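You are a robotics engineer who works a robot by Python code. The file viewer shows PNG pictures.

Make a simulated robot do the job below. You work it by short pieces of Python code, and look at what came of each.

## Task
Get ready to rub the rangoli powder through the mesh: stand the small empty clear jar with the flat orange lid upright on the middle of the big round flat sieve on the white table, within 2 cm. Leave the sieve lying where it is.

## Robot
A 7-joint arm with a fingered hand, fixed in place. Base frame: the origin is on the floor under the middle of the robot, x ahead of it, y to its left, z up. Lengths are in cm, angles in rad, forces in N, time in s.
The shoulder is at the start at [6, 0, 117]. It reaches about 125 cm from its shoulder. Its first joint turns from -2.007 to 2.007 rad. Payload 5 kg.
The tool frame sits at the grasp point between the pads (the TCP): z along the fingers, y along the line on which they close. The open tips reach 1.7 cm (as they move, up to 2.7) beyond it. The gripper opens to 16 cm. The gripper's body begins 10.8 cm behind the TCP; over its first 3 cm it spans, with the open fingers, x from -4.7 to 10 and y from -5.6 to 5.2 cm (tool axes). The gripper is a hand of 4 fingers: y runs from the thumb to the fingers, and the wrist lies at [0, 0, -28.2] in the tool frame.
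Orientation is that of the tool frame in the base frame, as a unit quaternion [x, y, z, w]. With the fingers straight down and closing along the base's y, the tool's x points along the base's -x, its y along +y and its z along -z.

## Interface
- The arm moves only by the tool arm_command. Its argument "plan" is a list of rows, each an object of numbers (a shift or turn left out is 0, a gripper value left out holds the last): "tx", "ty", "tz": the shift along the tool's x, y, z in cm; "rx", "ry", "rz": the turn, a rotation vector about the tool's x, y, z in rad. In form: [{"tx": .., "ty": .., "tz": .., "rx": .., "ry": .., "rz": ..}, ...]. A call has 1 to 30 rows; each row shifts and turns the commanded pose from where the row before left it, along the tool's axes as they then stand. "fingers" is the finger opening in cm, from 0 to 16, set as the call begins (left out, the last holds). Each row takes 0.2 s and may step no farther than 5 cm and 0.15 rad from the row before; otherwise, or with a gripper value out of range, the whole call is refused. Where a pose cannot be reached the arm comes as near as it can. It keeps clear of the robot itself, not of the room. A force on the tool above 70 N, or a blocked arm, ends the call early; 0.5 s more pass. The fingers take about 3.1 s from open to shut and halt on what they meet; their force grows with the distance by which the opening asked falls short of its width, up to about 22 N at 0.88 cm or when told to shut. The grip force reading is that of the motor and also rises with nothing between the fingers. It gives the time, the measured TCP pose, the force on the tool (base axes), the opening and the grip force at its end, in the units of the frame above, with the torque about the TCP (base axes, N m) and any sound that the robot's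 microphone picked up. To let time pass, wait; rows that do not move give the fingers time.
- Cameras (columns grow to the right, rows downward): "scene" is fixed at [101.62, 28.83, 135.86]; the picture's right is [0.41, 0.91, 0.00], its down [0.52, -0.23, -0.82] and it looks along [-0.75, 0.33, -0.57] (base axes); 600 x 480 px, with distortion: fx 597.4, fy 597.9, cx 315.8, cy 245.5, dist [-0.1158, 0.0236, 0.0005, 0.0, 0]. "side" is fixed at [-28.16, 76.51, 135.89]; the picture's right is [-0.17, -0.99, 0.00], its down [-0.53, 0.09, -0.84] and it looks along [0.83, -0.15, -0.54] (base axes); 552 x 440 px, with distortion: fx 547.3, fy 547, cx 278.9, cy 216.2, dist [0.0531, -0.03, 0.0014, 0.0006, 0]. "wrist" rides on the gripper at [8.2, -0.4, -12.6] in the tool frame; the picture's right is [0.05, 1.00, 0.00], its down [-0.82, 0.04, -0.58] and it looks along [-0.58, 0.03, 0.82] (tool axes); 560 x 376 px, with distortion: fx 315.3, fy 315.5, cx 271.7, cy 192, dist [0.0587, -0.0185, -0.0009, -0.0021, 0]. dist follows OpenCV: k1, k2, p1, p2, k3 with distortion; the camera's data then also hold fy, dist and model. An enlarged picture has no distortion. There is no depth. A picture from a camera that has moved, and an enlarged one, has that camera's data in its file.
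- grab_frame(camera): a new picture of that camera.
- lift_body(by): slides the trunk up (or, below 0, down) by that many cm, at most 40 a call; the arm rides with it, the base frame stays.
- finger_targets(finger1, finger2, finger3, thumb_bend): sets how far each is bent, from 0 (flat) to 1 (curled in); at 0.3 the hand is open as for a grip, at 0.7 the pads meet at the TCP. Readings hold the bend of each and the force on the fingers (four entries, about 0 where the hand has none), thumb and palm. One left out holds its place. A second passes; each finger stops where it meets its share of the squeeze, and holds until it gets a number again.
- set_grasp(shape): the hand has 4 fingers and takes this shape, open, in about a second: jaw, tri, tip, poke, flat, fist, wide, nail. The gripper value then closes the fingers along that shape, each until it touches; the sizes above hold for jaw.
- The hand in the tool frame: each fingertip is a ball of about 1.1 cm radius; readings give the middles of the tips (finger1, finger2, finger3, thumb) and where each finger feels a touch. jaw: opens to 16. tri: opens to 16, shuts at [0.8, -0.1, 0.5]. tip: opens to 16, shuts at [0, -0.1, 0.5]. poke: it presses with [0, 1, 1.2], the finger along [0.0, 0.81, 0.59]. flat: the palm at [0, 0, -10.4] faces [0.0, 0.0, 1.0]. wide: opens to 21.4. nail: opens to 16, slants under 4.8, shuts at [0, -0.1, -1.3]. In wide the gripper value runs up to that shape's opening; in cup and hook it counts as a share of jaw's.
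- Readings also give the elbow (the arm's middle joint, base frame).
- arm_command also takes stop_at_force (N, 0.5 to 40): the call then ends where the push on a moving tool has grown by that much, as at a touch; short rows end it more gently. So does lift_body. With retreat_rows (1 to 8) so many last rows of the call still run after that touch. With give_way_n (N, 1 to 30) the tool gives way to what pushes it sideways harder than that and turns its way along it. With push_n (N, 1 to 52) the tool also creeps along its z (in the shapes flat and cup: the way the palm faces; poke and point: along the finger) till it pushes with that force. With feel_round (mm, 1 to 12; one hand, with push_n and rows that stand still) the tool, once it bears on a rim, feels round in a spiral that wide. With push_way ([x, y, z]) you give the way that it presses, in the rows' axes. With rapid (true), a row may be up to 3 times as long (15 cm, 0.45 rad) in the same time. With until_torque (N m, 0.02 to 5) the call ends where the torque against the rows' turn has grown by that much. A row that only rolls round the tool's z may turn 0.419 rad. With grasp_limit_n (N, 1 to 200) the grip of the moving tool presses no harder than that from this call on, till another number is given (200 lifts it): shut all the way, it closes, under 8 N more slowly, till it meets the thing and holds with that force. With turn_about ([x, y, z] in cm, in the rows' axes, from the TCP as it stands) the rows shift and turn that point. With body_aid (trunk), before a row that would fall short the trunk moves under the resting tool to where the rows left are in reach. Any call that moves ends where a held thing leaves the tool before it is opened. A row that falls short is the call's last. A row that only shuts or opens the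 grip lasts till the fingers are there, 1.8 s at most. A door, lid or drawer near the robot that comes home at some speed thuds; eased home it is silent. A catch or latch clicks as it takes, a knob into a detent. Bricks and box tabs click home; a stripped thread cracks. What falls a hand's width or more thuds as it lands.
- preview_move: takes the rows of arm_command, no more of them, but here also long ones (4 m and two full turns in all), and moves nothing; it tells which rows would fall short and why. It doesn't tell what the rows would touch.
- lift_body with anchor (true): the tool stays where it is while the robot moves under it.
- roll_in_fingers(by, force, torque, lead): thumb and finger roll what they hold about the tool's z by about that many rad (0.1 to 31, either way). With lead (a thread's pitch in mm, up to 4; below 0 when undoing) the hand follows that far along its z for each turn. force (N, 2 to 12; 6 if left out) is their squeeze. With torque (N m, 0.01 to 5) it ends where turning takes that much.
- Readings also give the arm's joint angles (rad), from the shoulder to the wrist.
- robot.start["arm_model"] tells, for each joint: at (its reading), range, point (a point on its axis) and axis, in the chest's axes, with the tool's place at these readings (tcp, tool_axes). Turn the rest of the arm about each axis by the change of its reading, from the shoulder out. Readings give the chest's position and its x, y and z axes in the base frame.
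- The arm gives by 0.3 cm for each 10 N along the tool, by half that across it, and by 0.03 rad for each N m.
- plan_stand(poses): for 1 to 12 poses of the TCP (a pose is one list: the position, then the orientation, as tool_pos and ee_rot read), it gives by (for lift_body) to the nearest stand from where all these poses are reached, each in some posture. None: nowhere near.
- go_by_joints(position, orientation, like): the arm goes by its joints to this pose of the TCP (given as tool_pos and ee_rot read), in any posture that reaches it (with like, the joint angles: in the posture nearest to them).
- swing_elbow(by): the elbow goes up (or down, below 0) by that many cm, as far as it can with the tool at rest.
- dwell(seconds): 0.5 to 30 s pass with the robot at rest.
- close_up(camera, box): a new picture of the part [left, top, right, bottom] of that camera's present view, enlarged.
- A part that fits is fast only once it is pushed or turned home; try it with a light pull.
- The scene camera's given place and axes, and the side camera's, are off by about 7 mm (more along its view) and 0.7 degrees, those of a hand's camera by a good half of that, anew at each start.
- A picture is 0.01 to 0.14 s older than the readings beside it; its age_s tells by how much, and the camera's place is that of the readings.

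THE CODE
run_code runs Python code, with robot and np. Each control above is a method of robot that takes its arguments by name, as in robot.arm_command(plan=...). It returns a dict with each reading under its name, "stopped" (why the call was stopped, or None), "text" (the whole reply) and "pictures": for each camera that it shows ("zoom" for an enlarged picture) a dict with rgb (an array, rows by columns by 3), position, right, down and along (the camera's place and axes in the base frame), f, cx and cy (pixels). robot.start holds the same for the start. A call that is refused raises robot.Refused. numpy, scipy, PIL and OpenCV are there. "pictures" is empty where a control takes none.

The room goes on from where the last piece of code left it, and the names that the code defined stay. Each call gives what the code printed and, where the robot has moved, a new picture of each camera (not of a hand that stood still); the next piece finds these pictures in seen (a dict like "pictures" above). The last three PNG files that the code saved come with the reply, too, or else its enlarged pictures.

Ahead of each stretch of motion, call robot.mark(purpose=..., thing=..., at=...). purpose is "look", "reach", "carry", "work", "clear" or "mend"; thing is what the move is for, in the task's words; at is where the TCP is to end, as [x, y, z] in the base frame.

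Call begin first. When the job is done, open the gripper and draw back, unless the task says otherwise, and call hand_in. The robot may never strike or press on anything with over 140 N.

Request:
begin()

```text
The code runs in /workdir/runs/start0.
time: 0.0
tool_pos: [33.53, 42.71, 99.26]
ee_rot: [-0.001, 1.0, 0.0, -0.001]
contact_force: [0.2, 0.0, -0.3]
torque: [-0.03, -0.03, 0.05]
finger_gap: 16.02
grip_force: 0.1
shape: jaw
bend: [0.3, 0.3, 0.3, 0.3]
finger forces: [0.0, 0.1, 0.0, 0.1, 0.0, 0.0]
fingertips: [[2.97, 9.03, 0.63], [0.04, 9.01, 0.71], [-3.04, 9.05, 0.71], [0.05, -9.15, 0.42]]
joint angles: [-0.799, 0.349, 0.229, 2.187, -0.134, 0.618, -0.447]
elbow: [20.15, 15.97, 162.25]
trunk travel left (down, up): [-52.5, 46.5]
chest position: [-0.04, 0.1, 116.96]
chest axes: [[1.0, 0.0004, 0.0], [-0.0004, 1.0, -0.0002], [0.0, 0.0002, 1.0]]
at 0 s; pictures: scene, wrist, side
```

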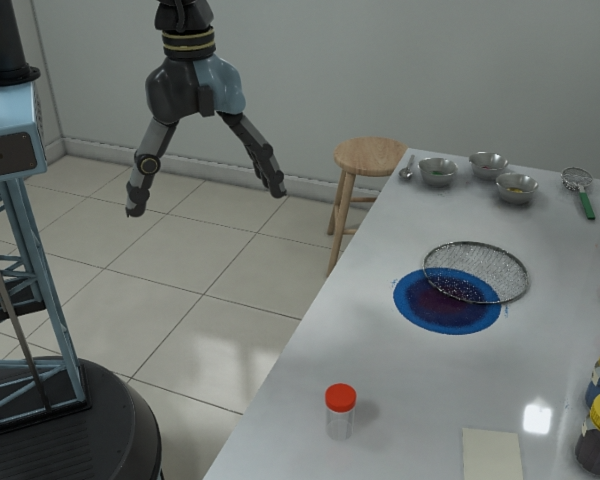

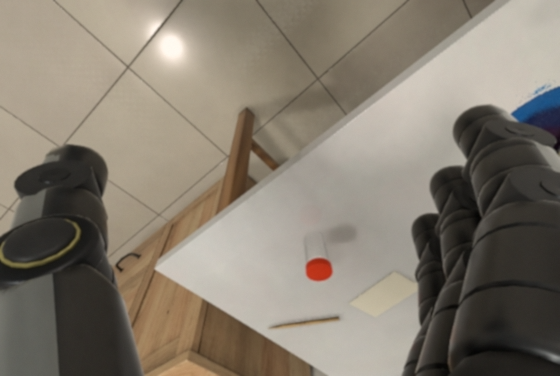

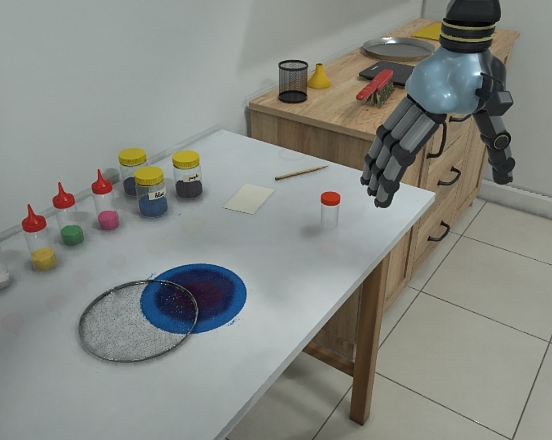

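```python
from PIL import Image
print(robot.start.keys())
for k,v in robot.start.items():
    if k not in ('pictures','text'): print(k, v)
P=robot.start['pictures']
for c in P:
    print(c,{k:v for k,v in P[c].items() if k!='rgb'})
z1=robot.close_up(camera='scene',box=[300,365,380,455])
z2=robot.close_up(camera='scene',box=[400,215,550,335])
z3=robot.close_up(camera='side',box=[300,180,360,240])
for z in (z1,z2,z3):
    print(z['text']); print({k:v for k,v in z['pictures']['zoom'].items() if k!='rgb'}, z['pictures']['zoom']['rgb'].shape)
```

```text
dict_keys(['stopped', 'text', 'time', 'tool_pos', 'ee_rot', 'contact_force', 'torque', 'finger_gap', 'grip_force', 'shape', 'bend', 'finger forces', 'fingertips', 'joint angles', 'elbow', 'trunk travel left (down, up)', 'chest position', 'chest axes', 'pictures', 'arm_model'])
stopped None
time 0.0
tool_pos [33.53, 42.71, 99.26]
ee_rot [-0.001, 1.0, 0.0, -0.001]
contact_force [0.2, 0.0, -0.3]
torque [-0.03, -0.03, 0.05]
finger_gap 16.02
grip_force 0.1
shape jaw
bend [0.3, 0.3, 0.3, 0.3]
finger forces [0.0, 0.1, 0.0, 0.1, 0.0, 0.0]
fingertips [[2.97, 9.03, 0.63], [0.04, 9.01, 0.71], [-3.04, 9.05, 0.71], [0.05, -9.15, 0.42]]
joint angles [-0.799, 0.349, 0.229, 2.187, -0.134, 0.618, -0.447]
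elbow [20.15, 15.97, 162.25]
trunk travel left (down, up) [-52.5, 46.5]
chest position [-0.04, 0.1, 116.96]
chest axes [[1.0, 0.0004, 0.0], [-0.0004, 1.0, -0.0002], [0.0, 0.0002, 1.0]]
arm_model {'at': [-0.79901, 0.34941, 0.22881, 2.18725, -0.13439, 0.6175, -0.44698], 'range': [[-1.95477, 1.95477], [-0.31416, 2.70526], [-2.56563, 2.56563], [0.03491, 2.56563], [-2.86234, 2.86234], [-2.00713, 2.00713], [-3.00197, 3.00197]], 'point': [[6.0, -0.03, -9.99], [6.0, -0.03, 0.01], [9.57, 3.64, 14.08], [19.97, 15.73, 45.47], [25.68, 26.33, 35.93], [33.52, 42.7, 10.39], [33.52, 42.7, 3.39]], 'axis': [[0.0, 0.0002, -1.0], [-0.7167, 0.6974, 0.0001], [0.2387, 0.2451, 0.9396], [-0.8467, 0.5264, 0.0778], [0.25, 0.5225, -0.8152], [-0.902, 0.4318, 0.0001], [0.0, 0.0002, -1.0]], 'slides': [False, False, False, False, False, False, False], 'tcp': [33.52, 42.71, -17.78], 'tool_axes': [[-1.0, -0.0004, 0.0], [-0.0004, 1.0, 0.0002], [0.0, 0.0002, -1.0]]}
scene {'position': array([101.62,  28.83, 135.86]), 'right': array([0.4073, 0.9133, 0.    ]), 'down': array([ 0.5227, -0.2331, -0.8201]), 'along': array([-0.749 ,  0.334 , -0.5723]), 'f': 597.4, 'cx': 315.8, 'cy': 245.5, 'fy': 597.9, 'dist': array([-0.1158,  0.0236,  0.0005,  0.    ,  0.    ]), 'model': 'radial', 'age_s': 0.117}
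wrist {'position': array([ 25.26,  42.37, 111.81]), 'right': array([-5.310e-02,  9.986e-01, -6.000e-04]), 'down': array([0.8147, 0.0437, 0.5782]), 'along': array([ 0.5774,  0.0302, -0.816 ]), 'f': 315.3, 'cx': 271.7, 'cy': 192.0, 'fy': 315.5, 'dist': array([ 0.0587, -0.0185, -0.0009, -0.0021,  0.    ]), 'model': 'radial', 'age_s': 0.117}
side {'position': array([-28.16,  76.51, 135.89]), 'right': array([-0.1723, -0.9851,  0.    ]), 'down': array([-0.5297,  0.0926, -0.8431]), 'along': array([ 0.8305, -0.1452, -0.5377]), 'f': 547.3, 'cx': 278.9, 'cy': 216.2, 'fy': 547.0, 'dist': array([ 0.0531, -0.03  ,  0.0014,  0.0006,  0.    ]), 'model': 'radial', 'age_s': 0.104}
5.17 times; it has an f, cx and cy of its own
{'position': array([101.62,  28.83, 135.86]), 'right': array([0.4073, 0.9133, 0.    ]), 'down': array([ 0.5227, -0.2331, -0.8201]), 'along': array([-0.749 ,  0.334 , -0.5723]), 'f': 3087.6, 'cx': 173.0, 'cy': -619.8, 'age_s': 0.117} (479, 600, 3)
3.88 times; it has an f, cx and cy of its own
{'position': array([101.62,  28.83, 135.86]), 'right': array([0.4073, 0.9133, 0.    ]), 'down': array([ 0.5227, -0.2331, -0.8201]), 'along': array([-0.749 ,  0.334 , -0.5723]), 'f': 2318.8, 'cx': -327.8, 'cy': 122.7, 'age_s': 0.117} (479, 600, 3)
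7.38 times; it has an f, cx and cy of its own
{'position': array([-28.16,  76.51, 135.89]), 'right': array([-0.1723, -0.9851,  0.    ]), 'down': array([-0.5297,  0.0926, -0.8431]), 'along': array([ 0.8305, -0.1452, -0.5377]), 'f': 4040.9, 'cx': -101.0, 'cy': 267.2, 'age_s': 0.104} (443, 552, 3)
at 0 s; pictures: 002_zoom.png, 003_zoom.png, 004_zoom.png
```

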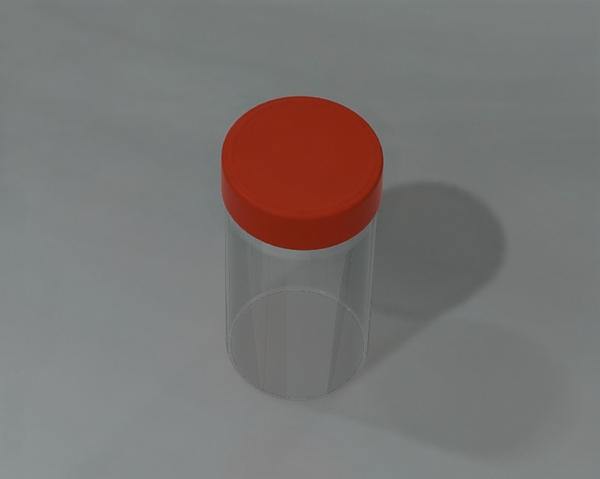

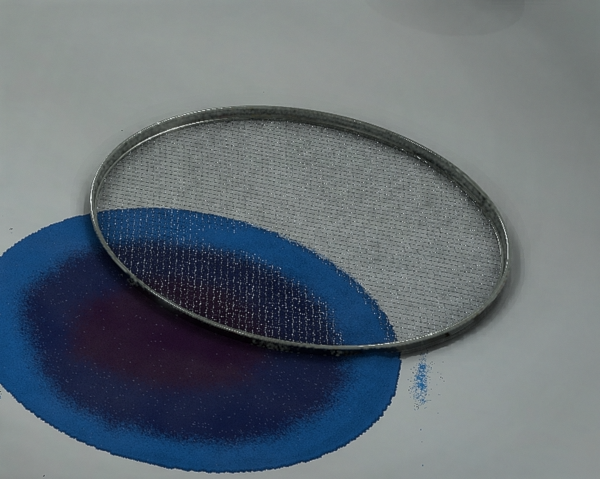

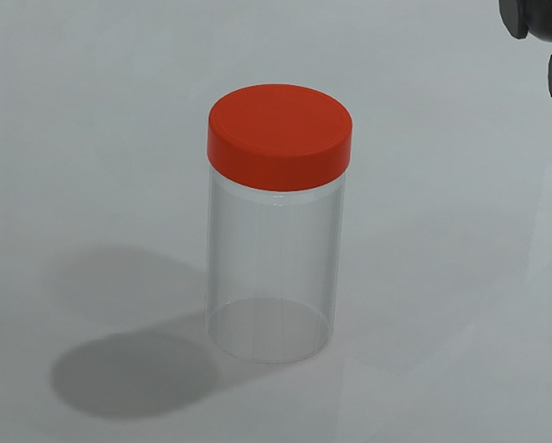

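```python
z4=robot.close_up(camera='side',box=[65,265,215,375])
z5=robot.close_up(camera='wrist',box=[285,220,355,290])
for z in (z4,z5):
    print(z['text']); print({k:v for k,v in z['pictures']['zoom'].items() if k!='rgb'}, z['pictures']['zoom']['rgb'].shape)
def Z(z): return z['pictures']['zoom']
import cv2
def ray(p,u,v):
    if 'dist' in p and p.get('dist') is not None:
        K=np.array([[p['f'],0,p['cx']],[0,p.get('fy',p['f']),p['cy']],[0,0,1]])
        x,y=cv2.undistortPoints(np.array([[[u,v]]],float),K,np.array(p['dist']))[0,0]
    else:
        x=(u-p['cx'])/p['f']; y=(v-p['cy'])/p['f']
    d=x*np.array(p['right'])+y*np.array(p['down'])+np.array(p['along'])
    return np.array(p['position'],float), d/np.linalg.norm(d)
def tri(rs):
    A=np.zeros((3,3));b=np.zeros(3)
    for o,d in rs:
        M=np.eye(3)-np.outer(d,d);A+=M;b+=M@o
    x=np.linalg.solve(A,b)
    return x,[float(np.linalg.norm(np.cross(x-o,d))) for o,d in rs]
def onz(r,z):
    o,d=r; return o+d*(z-o[2])/d[2]
def proj(p,X):
    X=np.atleast_2d(X)-np.array(p['position'])
    c=np.stack([X@p['right'],X@p['down'],X@p['along']],1)
    if p.get('dist') is not None:
        K=np.array([[p['f'],0,p['cx']],[0,p.get('fy',p['f']),p['cy']],[0,0,1]])
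        return cv2.projectPoints(c,np.zeros(3),np.zeros(3),K,np.array(p['dist']))[0][:,0]
    return np.stack([c[:,0]/c[:,2]*p['f']+p['cx'],c[:,1]/c[:,2]*p['f']+p['cy']],1)
print(tri([ray(Z(z1),302.5,157),ray(Z(z3),280.5,120)]))
print(tri([ray(Z(z1),297,344),ray(Z(z3),269.5,330)]))
```

```text
3.71 times; it has an f, cx and cy of its own
{'position': array([-28.16,  76.51, 135.89]), 'right': array([-0.1723, -0.9851,  0.    ]), 'down': array([-0.5297,  0.0926, -0.8431]), 'along': array([ 0.8305, -0.1452, -0.5377]), 'f': 2029.4, 'cx': 787.5, 'cy': -161.2, 'age_s': 0.104} (443, 552, 3)
5.39 times; it has an f, cx and cy of its own
{'position': array([ 25.26,  42.37, 111.81]), 'right': array([-5.310e-02,  9.986e-01, -6.000e-04]), 'down': array([0.8147, 0.0437, 0.5782]), 'along': array([ 0.5774,  0.0302, -0.816 ]), 'f': 1700.6, 'cx': 20.1, 'cy': -150.7, 'age_s': 0.117} (375, 560, 3)
(array([60.20060246, 50.69243035, 82.08047558]), [0.20212574066629674, 0.2021257406662851])
(array([60.17013388, 50.69943545, 75.50654239]), [0.1666853560485578, 0.16668535604857007])
at 0 s; pictures: 005_zoom.png, 006_zoom.png
```

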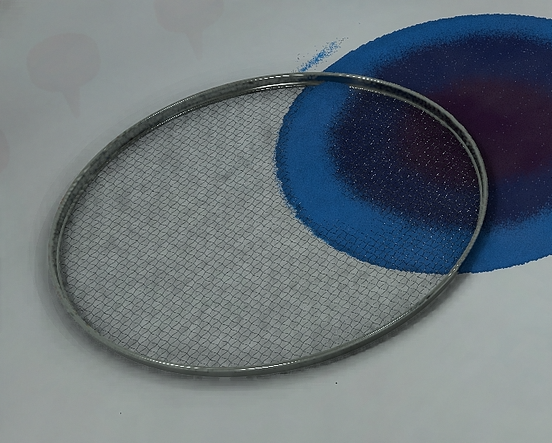

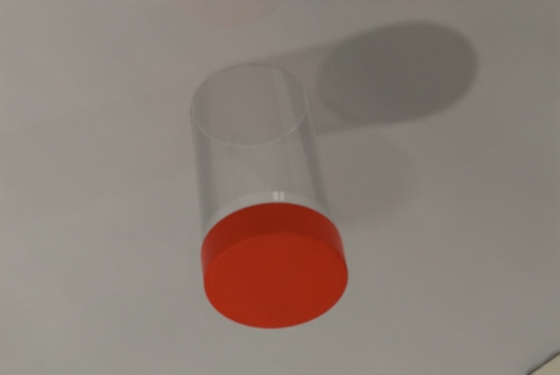

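```python
from scipy.optimize import least_squares
print(tri([ray(Z(z1),302.5,157),ray(Z(z3),280.5,120),ray(Z(z5),276,281)]))
print(tri([ray(Z(z1),297,344),ray(Z(z3),269.5,330),ray(Z(z5),249,105)]))
print(tri([ray(Z(z1),302.5,157),ray(Z(z5),276,281)]),tri([ray(Z(z3),280.5,120),ray(Z(z5),276,281)]))
rim_s=[(91,200),(101,166),(135,133),(190,111),(260,105),(330,113),(400,136),(460,171),(497,214),(508,255),(495,295),(455,328),(400,345),(340,348),(270,341),(200,318),(140,281),(104,241)]
rim_d=[(55,255),(64,205),(100,157),(160,113),(230,85),(310,74),(380,81),(440,107),(478,150),(486,195),(469,250),(425,303),(360,344),(290,365),(220,371),(150,362),(95,333),(63,293)]
def res(q,sets):
    out=[]
    for p,pts in sets:
        for u,v in pts:
            X=onz(ray(p,u,v),q[2]); out.append(np.hypot(X[0]-q[0],X[1]-q[1])-q[3])
    return out
r=least_squares(res,[40,80,76,9],args=([(Z(z2),rim_s),(Z(z4),rim_d)],)); print(r.x,np.round(r.fun,2))
for p,pts in [(Z(z2),rim_s),(Z(z4),rim_d)]:
    for zz in (75.5,76,76.5,77):
        r2=least_squares(lambda q:res([q[0],q[1],zz,q[2]],[(p,pts)]),[40,80,9]); print(zz,r2.x,np.std(r2.fun))
a=robot.close_up(camera='scene',box=[415,240,475,295]); b=robot.close_up(camera='scene',box=[480,255,540,310]); c=robot.close_up(camera='side',box=[72,305,152,369])
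```

```text
(array([60.04745757, 50.79875926, 81.99376023]), [0.25162898934790723, 0.2370692842126089, 0.1896965554669769])
(array([60.02679521, 50.80044247, 75.42300915]), [0.21927722591431867, 0.2110519539960015, 0.19476779723873547])
(array([59.93483399, 50.77062571, 81.8460431 ]), [0.1689781031158349, 0.1689781031158488]) (array([59.81436336, 50.93160624, 82.20869499]), [0.1574481163501081, 0.1574481163501121])
[39.90030908 86.58672472 75.12791192  8.9692551 ] [ 0.43  0.33  0.14 -0.07 -0.39 -0.61 -0.82 -0.84 -0.85 -0.78 -0.63 -0.44
 -0.31 -0.25 -0.01  0.14  0.26  0.38  0.62  0.8   0.77  0.75  0.66  0.43
  0.23 -0.02 -0.25 -0.42 -0.45 -0.28 -0.07  0.02  0.15  0.38  0.47  0.57]
75.5 [40.09942046 85.64221171  8.655166  ] 0.057968028798611716
76 [40.60903426 85.17160028  8.58346979] 0.05748784300670756
76.5 [41.11864807 84.70098886  8.51177359] 0.05700765721480381
77 [41.62826188 84.23037743  8.44007738] 0.05652747142289712
75.5 [39.70700859 87.05294961  9.14013929] 0.06154090171129469
76 [39.14510258 86.96565908  9.06446335] 0.06103137280161292
76.5 [38.58319656 86.87836856  8.98878742] 0.060521843891933796
77 [38.02129054 86.79107803  8.91311149] 0.060012314982251576
at 0 s; pictures: 007_zoom.png, 008_zoom.png, 009_zoom.png
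```

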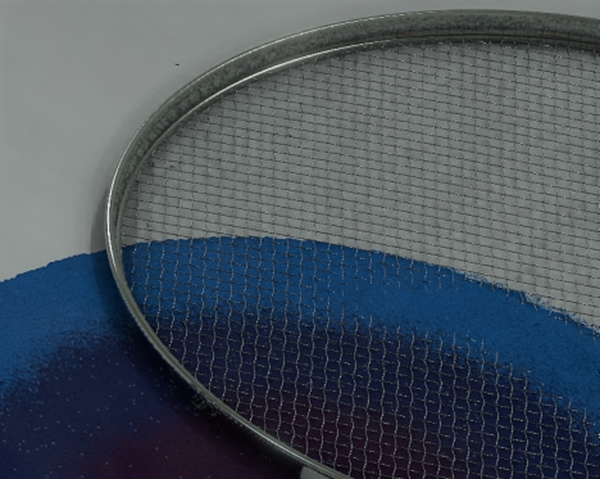

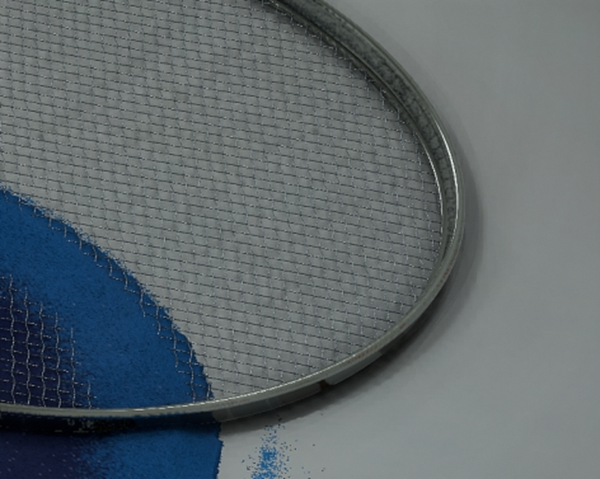

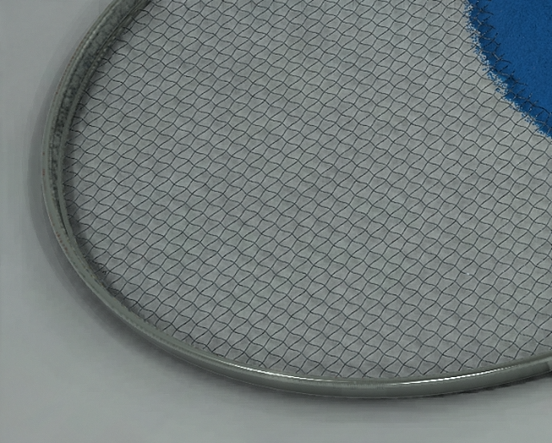

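```python
from scipy.spatial.transform import Rotation as Rot
cmd_p=np.array(robot.start['tool_pos'],float); cmd_R=Rot.from_quat(robot.start['ee_rot'])
def rows_for(pts,R=None):
    R=cmd_R if R is None else R
    rows=[];p=cmd_p.copy()
    for q in pts:
        d=R.inv().apply(np.array(q)-p); rows.append(dict(tx=float(d[0]),ty=float(d[1]),tz=float(d[2]))); p=np.array(q,float)
    return rows
def bez(ctrl,n):
    ctrl=np.array(ctrl,float)
    t=np.linspace(0,1,400)
    C=np.repeat(ctrl[None],len(t),0)
    while C.shape[1]>1: C=C[:,:-1]*(1-t)[:,None,None]+C[:,1:]*t[:,None,None]
    C=C[:,0]; s=np.r_[0,np.cumsum(np.linalg.norm(np.diff(C,axis=0),axis=1))]
    u=np.linspace(0,1,n+1)[1:]; e=0.25*u+0.75*(0.5-0.5*np.cos(np.pi*u))
    return [np.array([np.interp(x*s[-1],s,C[:,k]) for k in range(3)]) for x in e]
print(robot.preview_move(plan=rows_for([[60,50.8,89],[60,50.8,80],[60,50.8,90],[39.8,86,90],[39.8,86,80],[39.8,86,97]]))['text'])
```

```text
every row is in reach
fingertips at the last pose, as now bent (base frame): [[36.9, 95.0, 96.2], [39.9, 95.0, 96.2], [42.9, 95.0, 96.2], [39.9, 76.8, 96.5]]
at 0 s; pictures: scene, wrist, side
```

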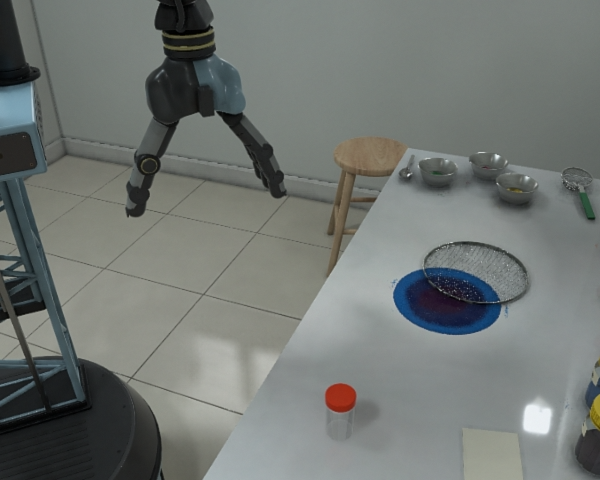

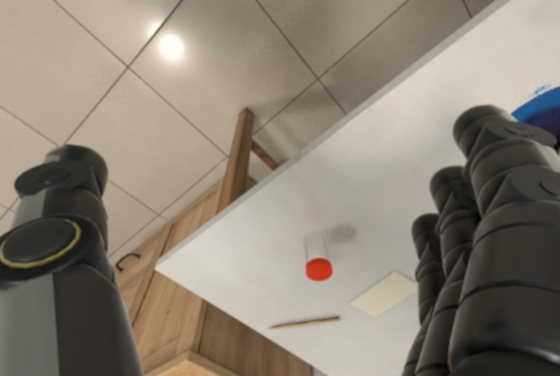

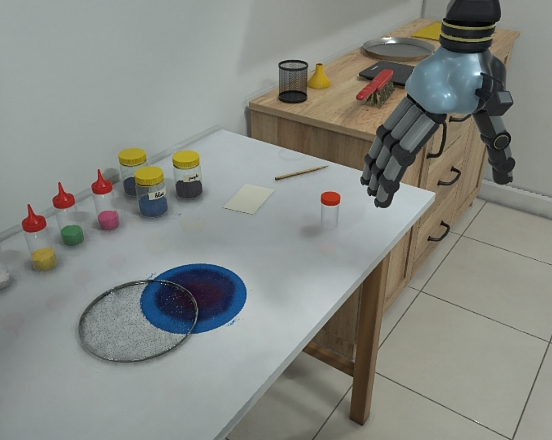

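```python
def go(pts,**kw):
    global cmd_p
    r=robot.arm_command(plan=rows_for(pts),**kw)
    cmd_p=np.array(pts[-1],float)
    print(r['text']); return r
tgt=[60.0,50.8,88.5]
robot.mark(purpose='reach',thing='small clear jar with the orange lid',at=[60.0,50.8,80.3])
r=go(bez([cmd_p,[52,48.4,98],[60,50.8,95],tgt],11),fingers=8)
```

```text
time: 2.7
tool_pos: [59.92, 50.76, 88.56]
ee_rot: [-0.001, 1.0, -0.001, -0.002]
contact_force: [1.0, -0.8, 0.2]
torque: [-0.02, -0.02, -0.03]
finger_gap: 7.87
grip_force: 0.1
shape: jaw
bend: [0.5, 0.5, 0.5, 0.5]
finger forces: [0.1, 0.0, 0.1, 0.0, 0.1, 0.0]
fingertips: [[3.02, 4.99, 0.63], [0.0, 5.07, 0.54], [-3.05, 4.97, 0.61], [-0.03, -5.22, 0.35]]
joint angles: [-0.63, 0.834, 0.185, 1.567, -0.199, 0.757, -0.672]
elbow: [37.76, 23.97, 147.33]
joints allow a turn about the tool's z of: [4.538, -2.793]
trunk travel left (down, up): [-52.5, 46.5]
chest position: [-0.03, 0.11, 116.96]
chest axes: [[1.0, 0.0, -0.0001], [0.0, 1.0, -0.0003], [0.0001, 0.0003, 1.0]]
at 3 s; pictures: scene, wrist, side
```

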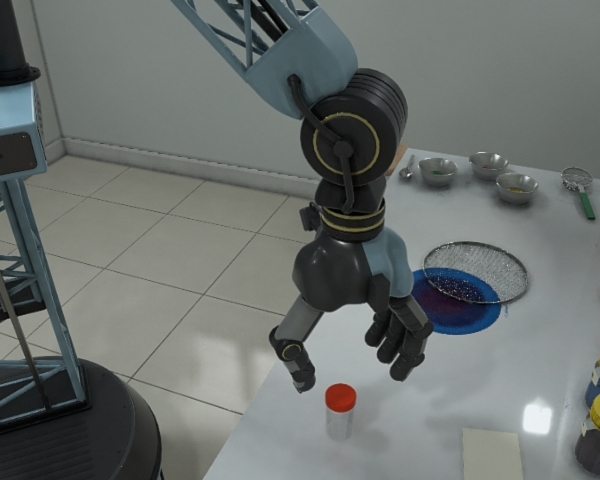

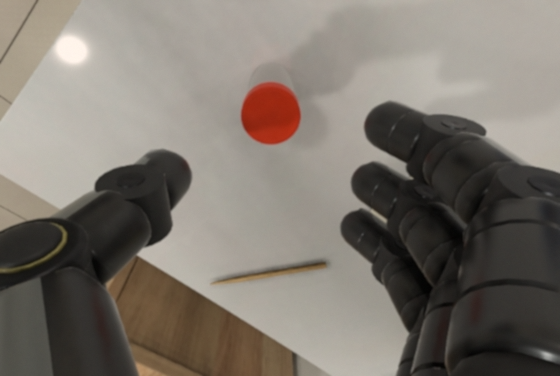

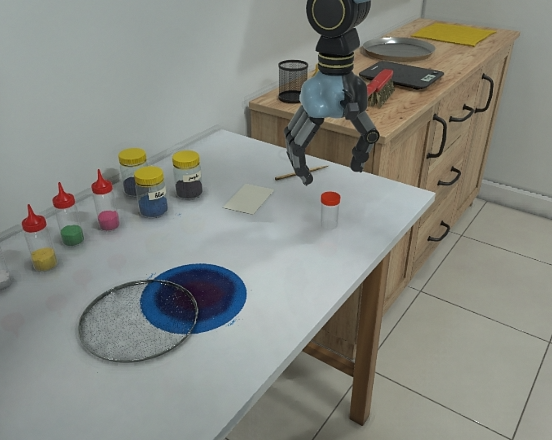

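```python
S1=dict(seen); r1=r
w1=robot.close_up(camera='wrist',box=[210,50,330,155])
s1=robot.close_up(camera='scene',box=[270,330,440,450])
d1=robot.close_up(camera='side',box=[280,140,390,235])
print({k:v for k,v in Z(w1).items() if k!='rgb'})
def tips(r):
    return np.array(r['tool_pos'])+Rot.from_quat(r['ee_rot']).apply(np.array(r['fingertips']))
print(tips(r1))
print(proj(S1['wrist'],tips(r1)), proj(Z(s1),tips(r1)), proj(Z(d1),tips(r1)))
```

```text
{'position': array([ 51.88,  50.25, 101.04]), 'right': array([-0.0526,  0.9986, -0.001 ]), 'down': array([0.8164, 0.0435, 0.5758]), 'along': array([ 0.575 ,  0.0295, -0.8176]), 'f': 1144.7, 'cx': 285.7, 'cy': 508.9, 'age_s': 0.091}
[[56.88751157 55.74268964 87.93213229]
 [59.90768087 55.82889757 88.00988574]
 [62.95757091 55.73484545 87.92788001]
 [59.95906123 45.53937936 88.2203025 ]]
[[392.70745726 117.36982059]
 [377.61697689 177.45628936]
 [361.67437993 223.77615485]
 [163.08943644 170.93534422]] [[349.61356018  17.65754469]
 [396.06382784  73.08931714]
 [440.87682437 138.3076198 ]
 [105.83564365 165.15878158]] [[164.1547249  187.28898881]
 [145.41997928 149.84727808]
 [131.62869433 116.97781003]
 [393.60578008 124.10474182]]
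at 3 s; pictures: 014_zoom.png, 015_zoom.png, 016_zoom.png
```

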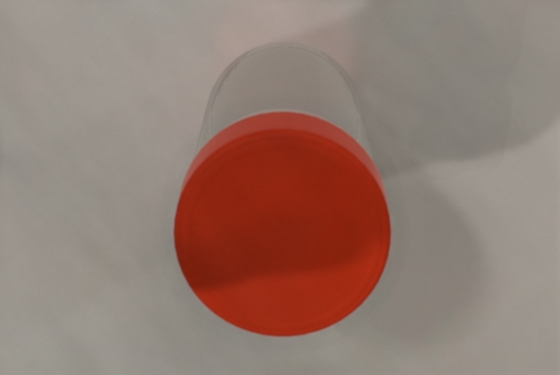

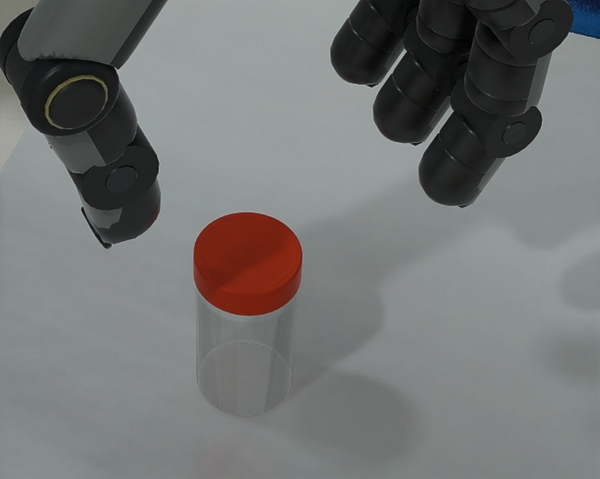

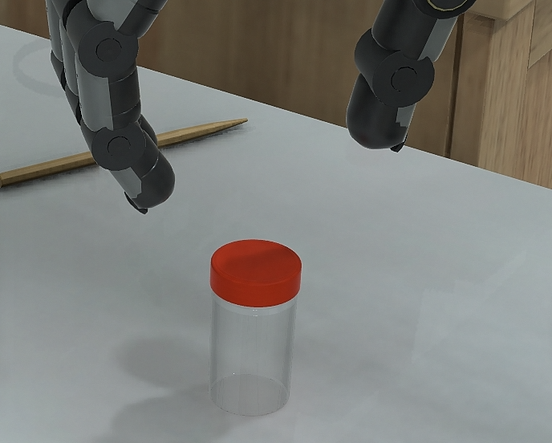

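```python
w2=robot.close_up(camera='wrist',box=[320,90,450,260])
w3=robot.close_up(camera='wrist',box=[120,135,210,215])
w4=robot.close_up(camera='wrist',box=[200,235,340,310])
print(proj(Z(w2),tips(r1)), proj(Z(w3),tips(r1)))
print(Z(w2)['f'],Z(w3)['f'],Z(s1)['f'],Z(d1)['f'])
print(tri([ray(Z(w1),282.5,232),ray(Z(z5),276,281)]))
```

```text
[[ 297.53717996   60.76223128]
 [ 265.28202443  192.73125068]
 [ 230.25485074  295.17139676]
 [-208.32047939  178.47481659]] [[1342.71915164  -80.95892865]
 [1274.2597933   199.13627607]
 [1199.91701625  416.55846966]
 [ 269.07091747  168.87797117]]
700.8 1487.4 2072.6 2550.1
(array([59.10285117, 50.63793685, 82.6611871 ]), [0.08239807415793532, 0.08239807415793618])
at 3 s; pictures: 017_zoom.png, 018_zoom.png, 019_zoom.png
```

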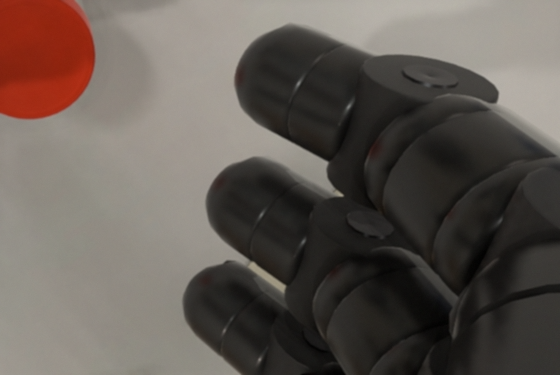

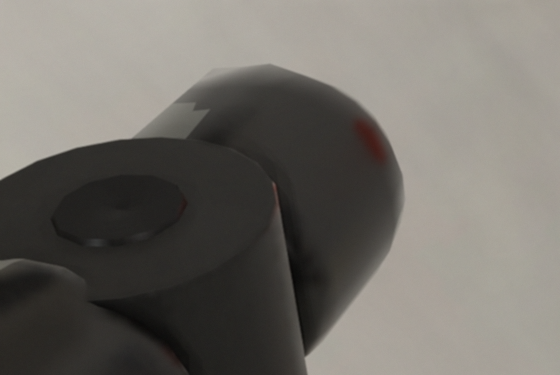

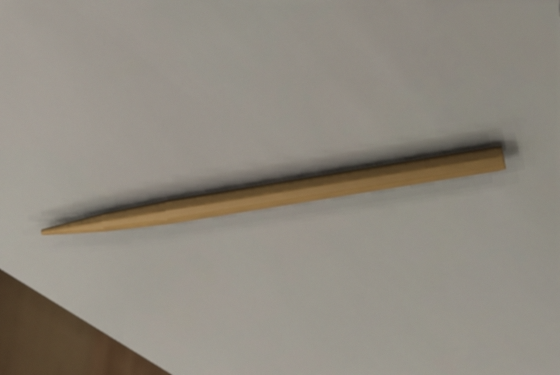

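```python
d2=robot.close_up(camera='side',box=[215,155,335,225])
s2=robot.close_up(camera='scene',box=[450,405,540,477])
Image.fromarray(P['wrist']['rgb'][250:345,255:425]).resize((850,475),Image.BICUBIC).save('w0.png')
Image.fromarray(Z(d2)['rgb']).save('d2.png');Image.fromarray(Z(s2)['rgb']).save('s2.png')
```

```text
at 3 s; pictures: w0.png, d2.png, s2.png
```

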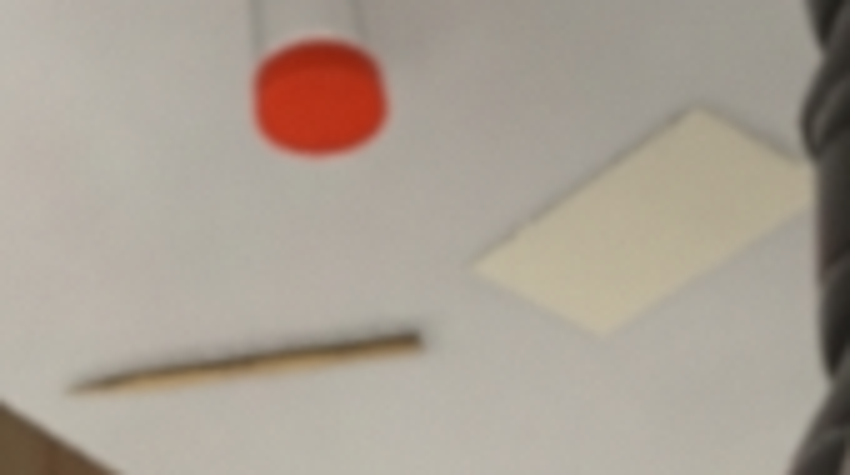

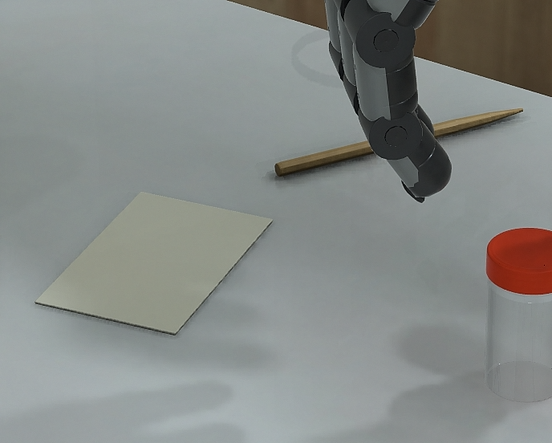

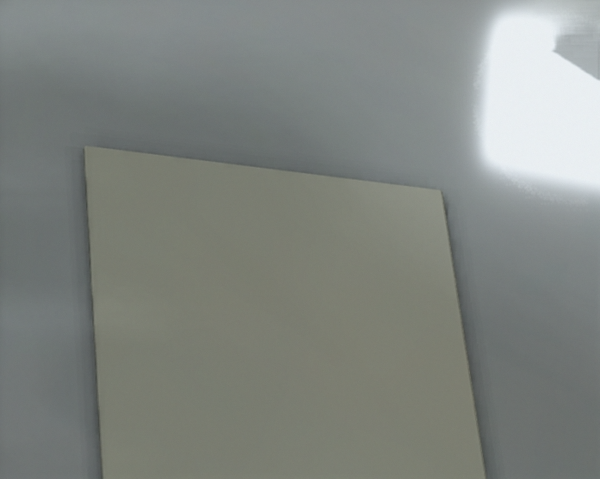

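```python
def corr(p,e):
    B=np.stack([p['right'],p['down'],p['along']],1)
    q=dict(p); q['position']=np.array(p['position'])+B@e[:3]
    B2=B@Rot.from_rotvec(e[3:]).as_matrix()
    q['right'],q['down'],q['along']=B2.T
    return q
def w0(u,v): return (255+(u+.5)/5-.5,250+(v+.5)/5-.5)
T1=tips(r1)
obs=[ # cam, pic, name, uv, sigma(px)
('s',Z(z1),'top',(302.5,157),2),('d',Z(z3),'top',(280.5,120),2),('w',Z(z5),'top',(276,281),3),('w',Z(w1),'top',(282.5,231),3),
('s',Z(z1),'bot',(297,344),2.5),('d',Z(z3),'bot',(269.5,330),2.5),('w',Z(z5),'bot',(249,105),3),
('w',Z(w2),0,(295,82),5),('w',Z(w2),1,(257,204),5),('w',Z(w2),2,(227,303),5),('w',Z(w3),3,(277,190),12),
('s',Z(s1),0,(359,56),3.5),('s',Z(s1),1,(403,113),3.5),('s',Z(s1),2,(449,175),3.5),('s',Z(s1),3,(125,208),5),
('d',Z(d1),0,(148,182),3.5),('d',Z(d1),3,(376,121),4),
('d',Z(d2),'ptip',(522,110),2),('w',Z(w4),'ptip',(42,232),3),('w',P['wrist'],'ptip',w0(66,392),1.2),
('d',Z(d2),'pend',(278,169),2),('w',Z(w4),'pend',(504,159),3),('w',P['wrist'],'pend',w0(423,343),1),
('d',Z(d2),'A',(176,333),2),('s',Z(s2),'A',(85,147),2),('w',P['wrist'],'A',w0(697,105),.8),
('d',Z(d2),'B',(35,302),2),('s',Z(s2),'B',(441,191),2),
('d',Z(d2),'C',(273,219),2),('w',P['wrist'],'C',w0(472,267),.8),
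('d',Z(d2),'D',(141,192),2),('w',P['wrist'],'D',w0(605,337),.8)]
circ=[('s',Z(z2),rim_s),('d',Z(z4),rim_d)]
def unpack(x):
    E={'s':x[0:6],'d':x[6:12],'w':x[12:18]}
    zt=x[18]; X={'top':np.array([x[19],x[20],x[21]]),'bot':np.array([x[19],x[20],zt+0.05]),'ptip':np.r_[x[22:24],zt+.35],'pend':np.r_[x[24:26],zt+.35]}
    for i,n in enumerate('ABCD'): X[n]=np.r_[x[26+2*i:28+2*i],zt+.12]
    for i in range(4): X[i]=T1[i]
    return E,X,x[34:38]
def F(x):
    E,X,sv=unpack(x); o=[]
    for c,p,n,uv,s in obs: o+=list((proj(corr(p,E[c]),X[n])[0]-uv)/s)
    for c,p,pts in circ: o+=list(np.array(res(sv,[(corr(p,E[c]),pts)]))/0.15)
    for c,k in (('s',1),('d',1),('w',.6)):
        o+=list(E[c][:3]/(np.array([.45,.45,.8])*k))+list(E[c][3:]/(0.009*k))
    return np.array(o)
x0=np.r_[np.zeros(18),75.5,60,50.8,82,80,45,80,58,66,65,70,70,75,60,80,66,39.8,86,76.5,8.8]
sol=least_squares(F,x0,x_scale='jac'); E,X,sv=unpack(sol.x)
sd=np.sqrt(np.diag(np.linalg.inv(sol.jac.T@sol.jac)))
np.set_printoptions(precision=3,suppress=True,linewidth=150)
print(E); print(X); print(sv, sd[18:22], sd[34:38]); print(sol.fun)
```

```text
{'s': array([-0.263, -0.379, -1.009,  0.016, -0.002,  0.002]), 'd': array([ 0.04 , -0.182,  0.203, -0.004,  0.006,  0.003]), 'w': array([ 0.11 , -0.234, -0.186,  0.   , -0.004,  0.001])}
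{'top': array([58.878, 50.615, 82.584]), 'bot': array([58.878, 50.615, 76.088]), 'ptip': array([82.677, 44.486, 76.388]), 'pend': array([78.753, 57.822, 76.388]), 'A': array([65.16 , 64.815, 76.158]), 'B': array([68.927, 70.652, 76.158]), 'C': array([74.29 , 58.89 , 76.158]), 'D': array([78.078, 64.694, 76.158]), 0: array([56.888, 55.743, 87.932]), 1: array([59.908, 55.829, 88.01 ]), 2: array([62.958, 55.735, 87.928]), 3: array([59.959, 45.539, 88.22 ])}
[38.449 86.35  76.483  8.918] [0.103 0.062 0.054 0.081] [0.194 0.193 0.145 0.05 ]
[-0.239  0.001  0.234  0.234 -0.361  0.015  0.576  0.568 -0.204 -0.338 -0.466 -0.169 -0.324 -0.374 -0.719 -1.534  0.72  -0.109 -0.039  0.164 -0.497
  0.342  0.429  0.341  1.078 -0.211  0.706  0.583 -0.88  -0.747  0.231 -0.086  0.603 -0.814  0.193 -0.007  0.169  0.017 -0.015  0.085  0.155 -0.08
  0.281 -0.127 -0.317  0.355 -0.227  0.23  -0.247  0.267  0.591  0.185  0.155 -0.264  0.05  -0.116 -0.276  0.359 -0.476  0.178 -0.109 -0.112 -0.144
 -0.235 -0.156 -0.188  0.021  0.493  0.116 -0.034 -0.585 -0.376 -0.571 -0.463  0.016  0.527  0.457 -0.223  0.106 -0.333 -0.798 -0.581 -0.46   0.226
 -0.032  0.183  0.456  0.257  0.419  0.328  0.108 -0.392 -0.428  0.21   0.756  0.373  0.169  0.554  0.049 -0.205 -0.585 -0.843 -1.261  1.722 -0.255
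  0.219  0.088 -0.404  0.254 -0.417  0.619  0.282  0.408 -0.867 -0.388  0.04  -0.736  0.235]
at 3 s; pictures: none, as the robot has not moved
```

```python
g=[58.92,50.72,80.8]
robot.mark(purpose='reach',thing='small clear jar with the orange lid',at=g)
r=go(bez([cmd_p,[58.92,50.72,86],g],6),fingers=6)
if r['stopped'] is None and np.linalg.norm(np.array(r['tool_pos'])-g)<0.5:
    r=robot.arm_command(plan=[{}],fingers=0,grasp_limit_n=8); print(r['text'])
```

```text
time: 4.4
tool_pos: [58.98, 50.68, 80.77]
ee_rot: [-0.001, 1.0, -0.001, -0.001]
contact_force: [0.3, -0.4, -0.3]
torque: [0.01, 0.0, -0.02]
finger_gap: 5.97
grip_force: 0.1
shape: jaw
bend: [0.55, 0.55, 0.55, 0.55]
finger forces: [0.0, 0.0, 0.0, 0.0, 0.1, 0.1]
fingertips: [[3.01, 3.93, 0.61], [-0.05, 3.94, 0.53], [-2.98, 3.96, 0.57], [0.02, -4.26, 0.31]]
joint angles: [-0.66, 0.935, 0.15, 1.578, -0.202, 0.644, -0.66]
elbow: [39.22, 26.57, 143.28]
joints allow a turn about the tool's z of: [4.538, -2.967]
trunk travel left (down, up): [-52.5, 46.5]
chest position: [-0.04, 0.08, 117.07]
chest axes: [[1.0, 0.0, -0.0001], [0.0, 1.0, -0.0004], [0.0001, 0.0004, 1.0]]
time: 6.3
tool_pos: [58.98, 50.67, 80.82]
ee_rot: [-0.001, 1.0, 0.0, -0.001]
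contact_force: [0.0, 0.5, 1.1]
mean force: [-0.07, 0.08, 0.1]
torque: [0.0, 0.02, 0.0]
finger_gap: 2.29
grip_force: 0.1
shape: jaw
bend: [0.67, 0.63, 0.67, 0.63]
finger forces: [0.0, 0.6, 0.1, 0.1, 0.5, 0.0]
fingertips: [[2.94, 1.54, 0.65], [0.03, 2.49, 0.72], [-3.04, 1.6, 0.65], [0.02, -2.88, 0.47]]
touch: [-, [0.0, 1.48, 0.65], -, [0.08, -1.75, 0.59]]
joint angles: [-0.66, 0.934, 0.152, 1.58, -0.202, 0.644, -0.66]
elbow: [39.22, 26.57, 143.28]
joints allow a turn about the tool's z of: [4.538, -2.967]
trunk travel left (down, up): [-52.5, 46.5]
chest position: [-0.04, 0.07, 117.07]
chest axes: [[1.0, 0.0, -0.0001], [0.0, 1.0, -0.0003], [0.0001, 0.0003, 1.0]]
at 6 s; pictures: scene, wrist, side
```

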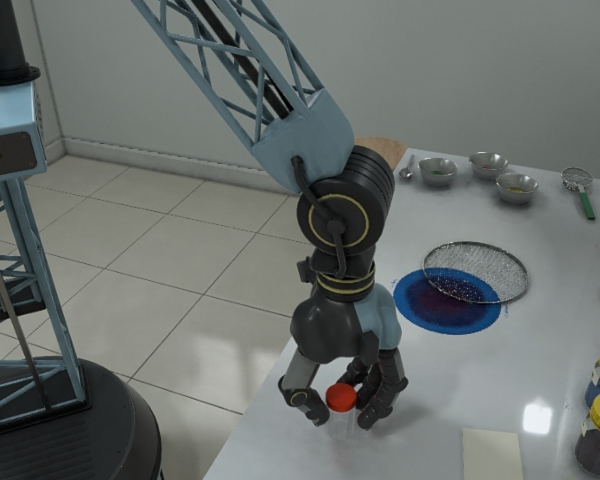

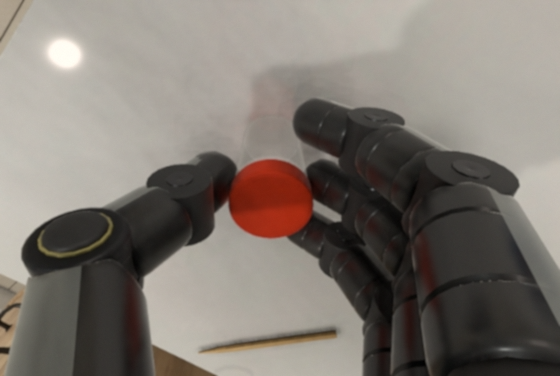

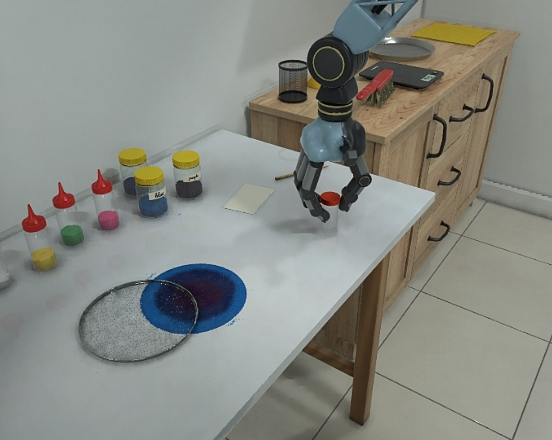

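```python
r=robot.dwell(seconds=0.5); print(r['text'])
a=robot.close_up(camera='scene',box=[285,360,405,455])
b=robot.close_up(camera='wrist',box=[190,85,360,255])
c=robot.close_up(camera='side',box=[290,170,370,240])
```

```text
time: 6.8
tool_pos: [58.98, 50.67, 80.81]
ee_rot: [-0.001, 1.0, 0.0, -0.001]
contact_force: [-0.4, 1.1, 0.4]
mean force: [0.3, -0.14, 0.51]
torque: [0.02, -0.03, 0.0]
finger_gap: 1.81
grip_force: 5.1
shape: jaw
bend: [0.7, 0.63, 0.7, 0.63]
finger forces: [0.0, 0.7, 0.0, 0.0, 0.5, 0.0]
fingertips: [[3.01, 0.96, 0.68], [0.03, 2.49, 0.72], [-2.99, 0.93, 0.74], [0.02, -2.88, 0.47]]
touch: [-, [0.02, 1.46, 0.69], -, [0.08, -1.72, 0.56]]
joint angles: [-0.66, 0.934, 0.15, 1.58, -0.202, 0.644, -0.66]
elbow: [39.22, 26.57, 143.28]
trunk travel left (down, up): [-52.5, 46.5]
chest position: [-0.04, 0.07, 117.07]
chest axes: [[1.0, 0.0, -0.0001], [0.0, 1.0, -0.0003], [0.0001, 0.0003, 1.0]]
at 7 s; pictures: scene, wrist, side, 026_zoom.png, 027_zoom.png, 028_zoom.png
```

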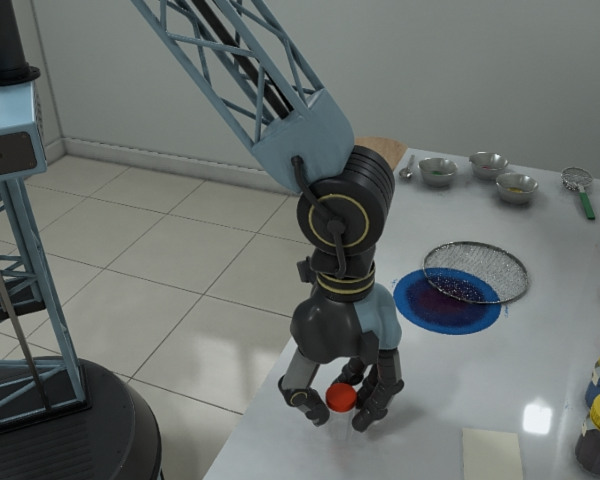

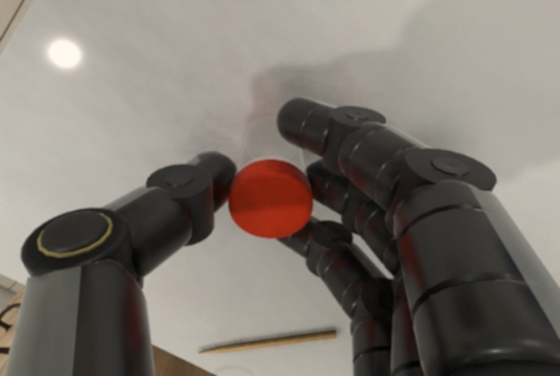

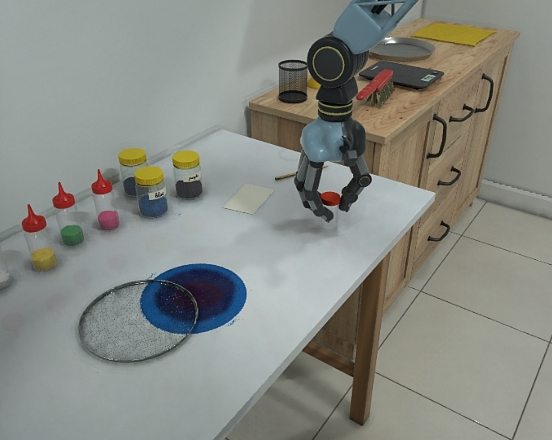

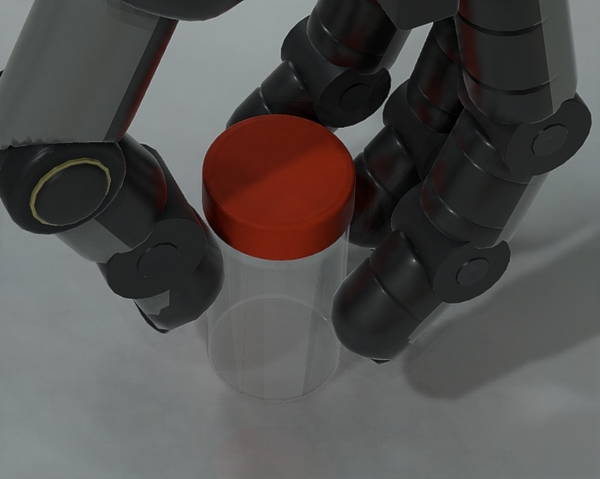

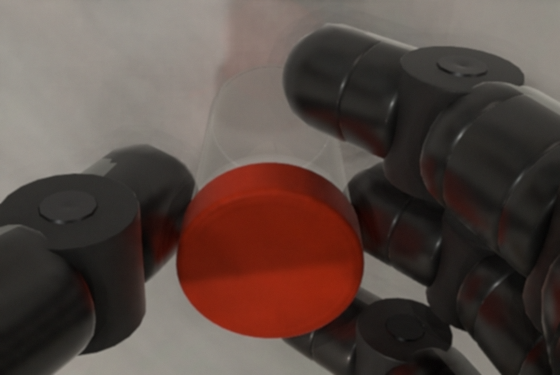

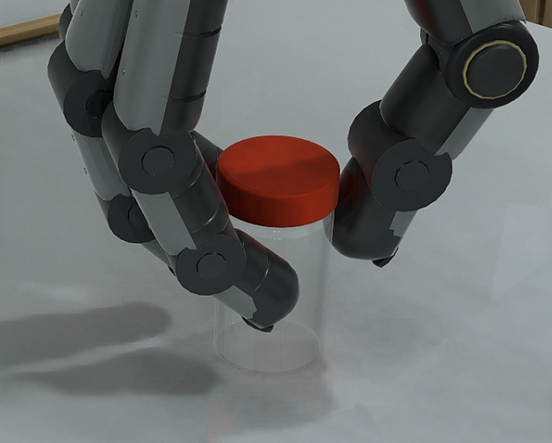

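```python
r=robot.grab_frame(camera='wrist'); print(r['text'])
if 'finger forces' not in r:
    r=robot.dwell(seconds=0.5); print(r['text'])
```

```text
taken
time: 7.3
tool_pos: [58.98, 50.67, 80.8]
ee_rot: [-0.001, 1.0, 0.0, -0.001]
contact_force: [-0.3, 0.5, 0.3]
mean force: [-0.07, 0.37, 0.31]
torque: [0.04, -0.03, -0.01]
finger_gap: 1.95
grip_force: 8.0
shape: jaw
bend: [0.71, 0.62, 0.71, 0.63]
finger forces: [0.1, 4.7, 0.0, 0.0, 4.8, 0.0]
fingertips: [[3.11, 0.7, 0.49], [0.01, 2.67, 0.73], [-3.04, 0.7, 0.55], [0.0, -2.55, 0.33]]
touch: [-, [0.05, 1.78, 0.6], -, [-0.01, -1.42, 0.44]]
joint angles: [-0.66, 0.934, 0.15, 1.58, -0.202, 0.644, -0.66]
elbow: [39.22, 26.57, 143.28]
trunk travel left (down, up): [-52.5, 46.5]
chest position: [-0.04, 0.07, 117.06]
chest axes: [[1.0, 0.0, -0.0001], [0.0, 1.0, -0.0003], [0.0001, 0.0003, 1.0]]
at 7 s; pictures: scene, wrist, side
```

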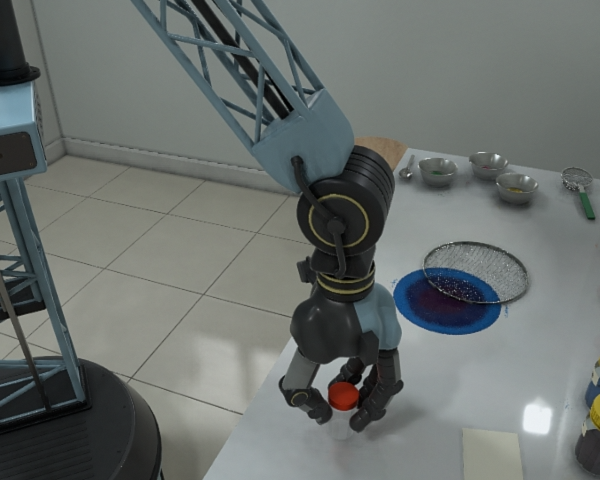

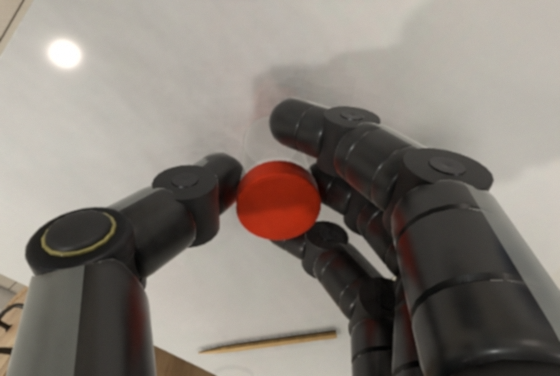

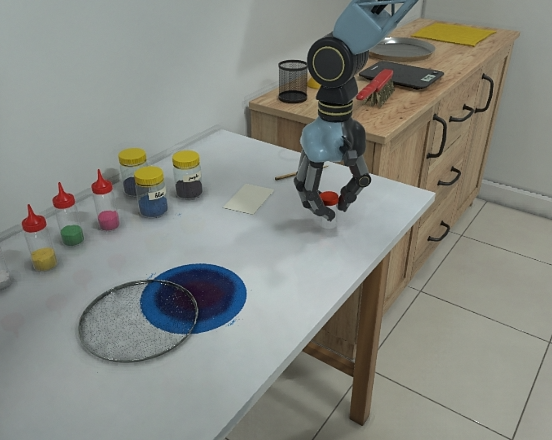

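```python
a=robot.close_up(camera='scene',box=[285,360,405,455])
b=robot.close_up(camera='wrist',box=[190,85,360,255])
c=robot.close_up(camera='side',box=[290,170,370,240])
```

```text
at 7 s; pictures: 033_zoom.png, 034_zoom.png, 035_zoom.png
```

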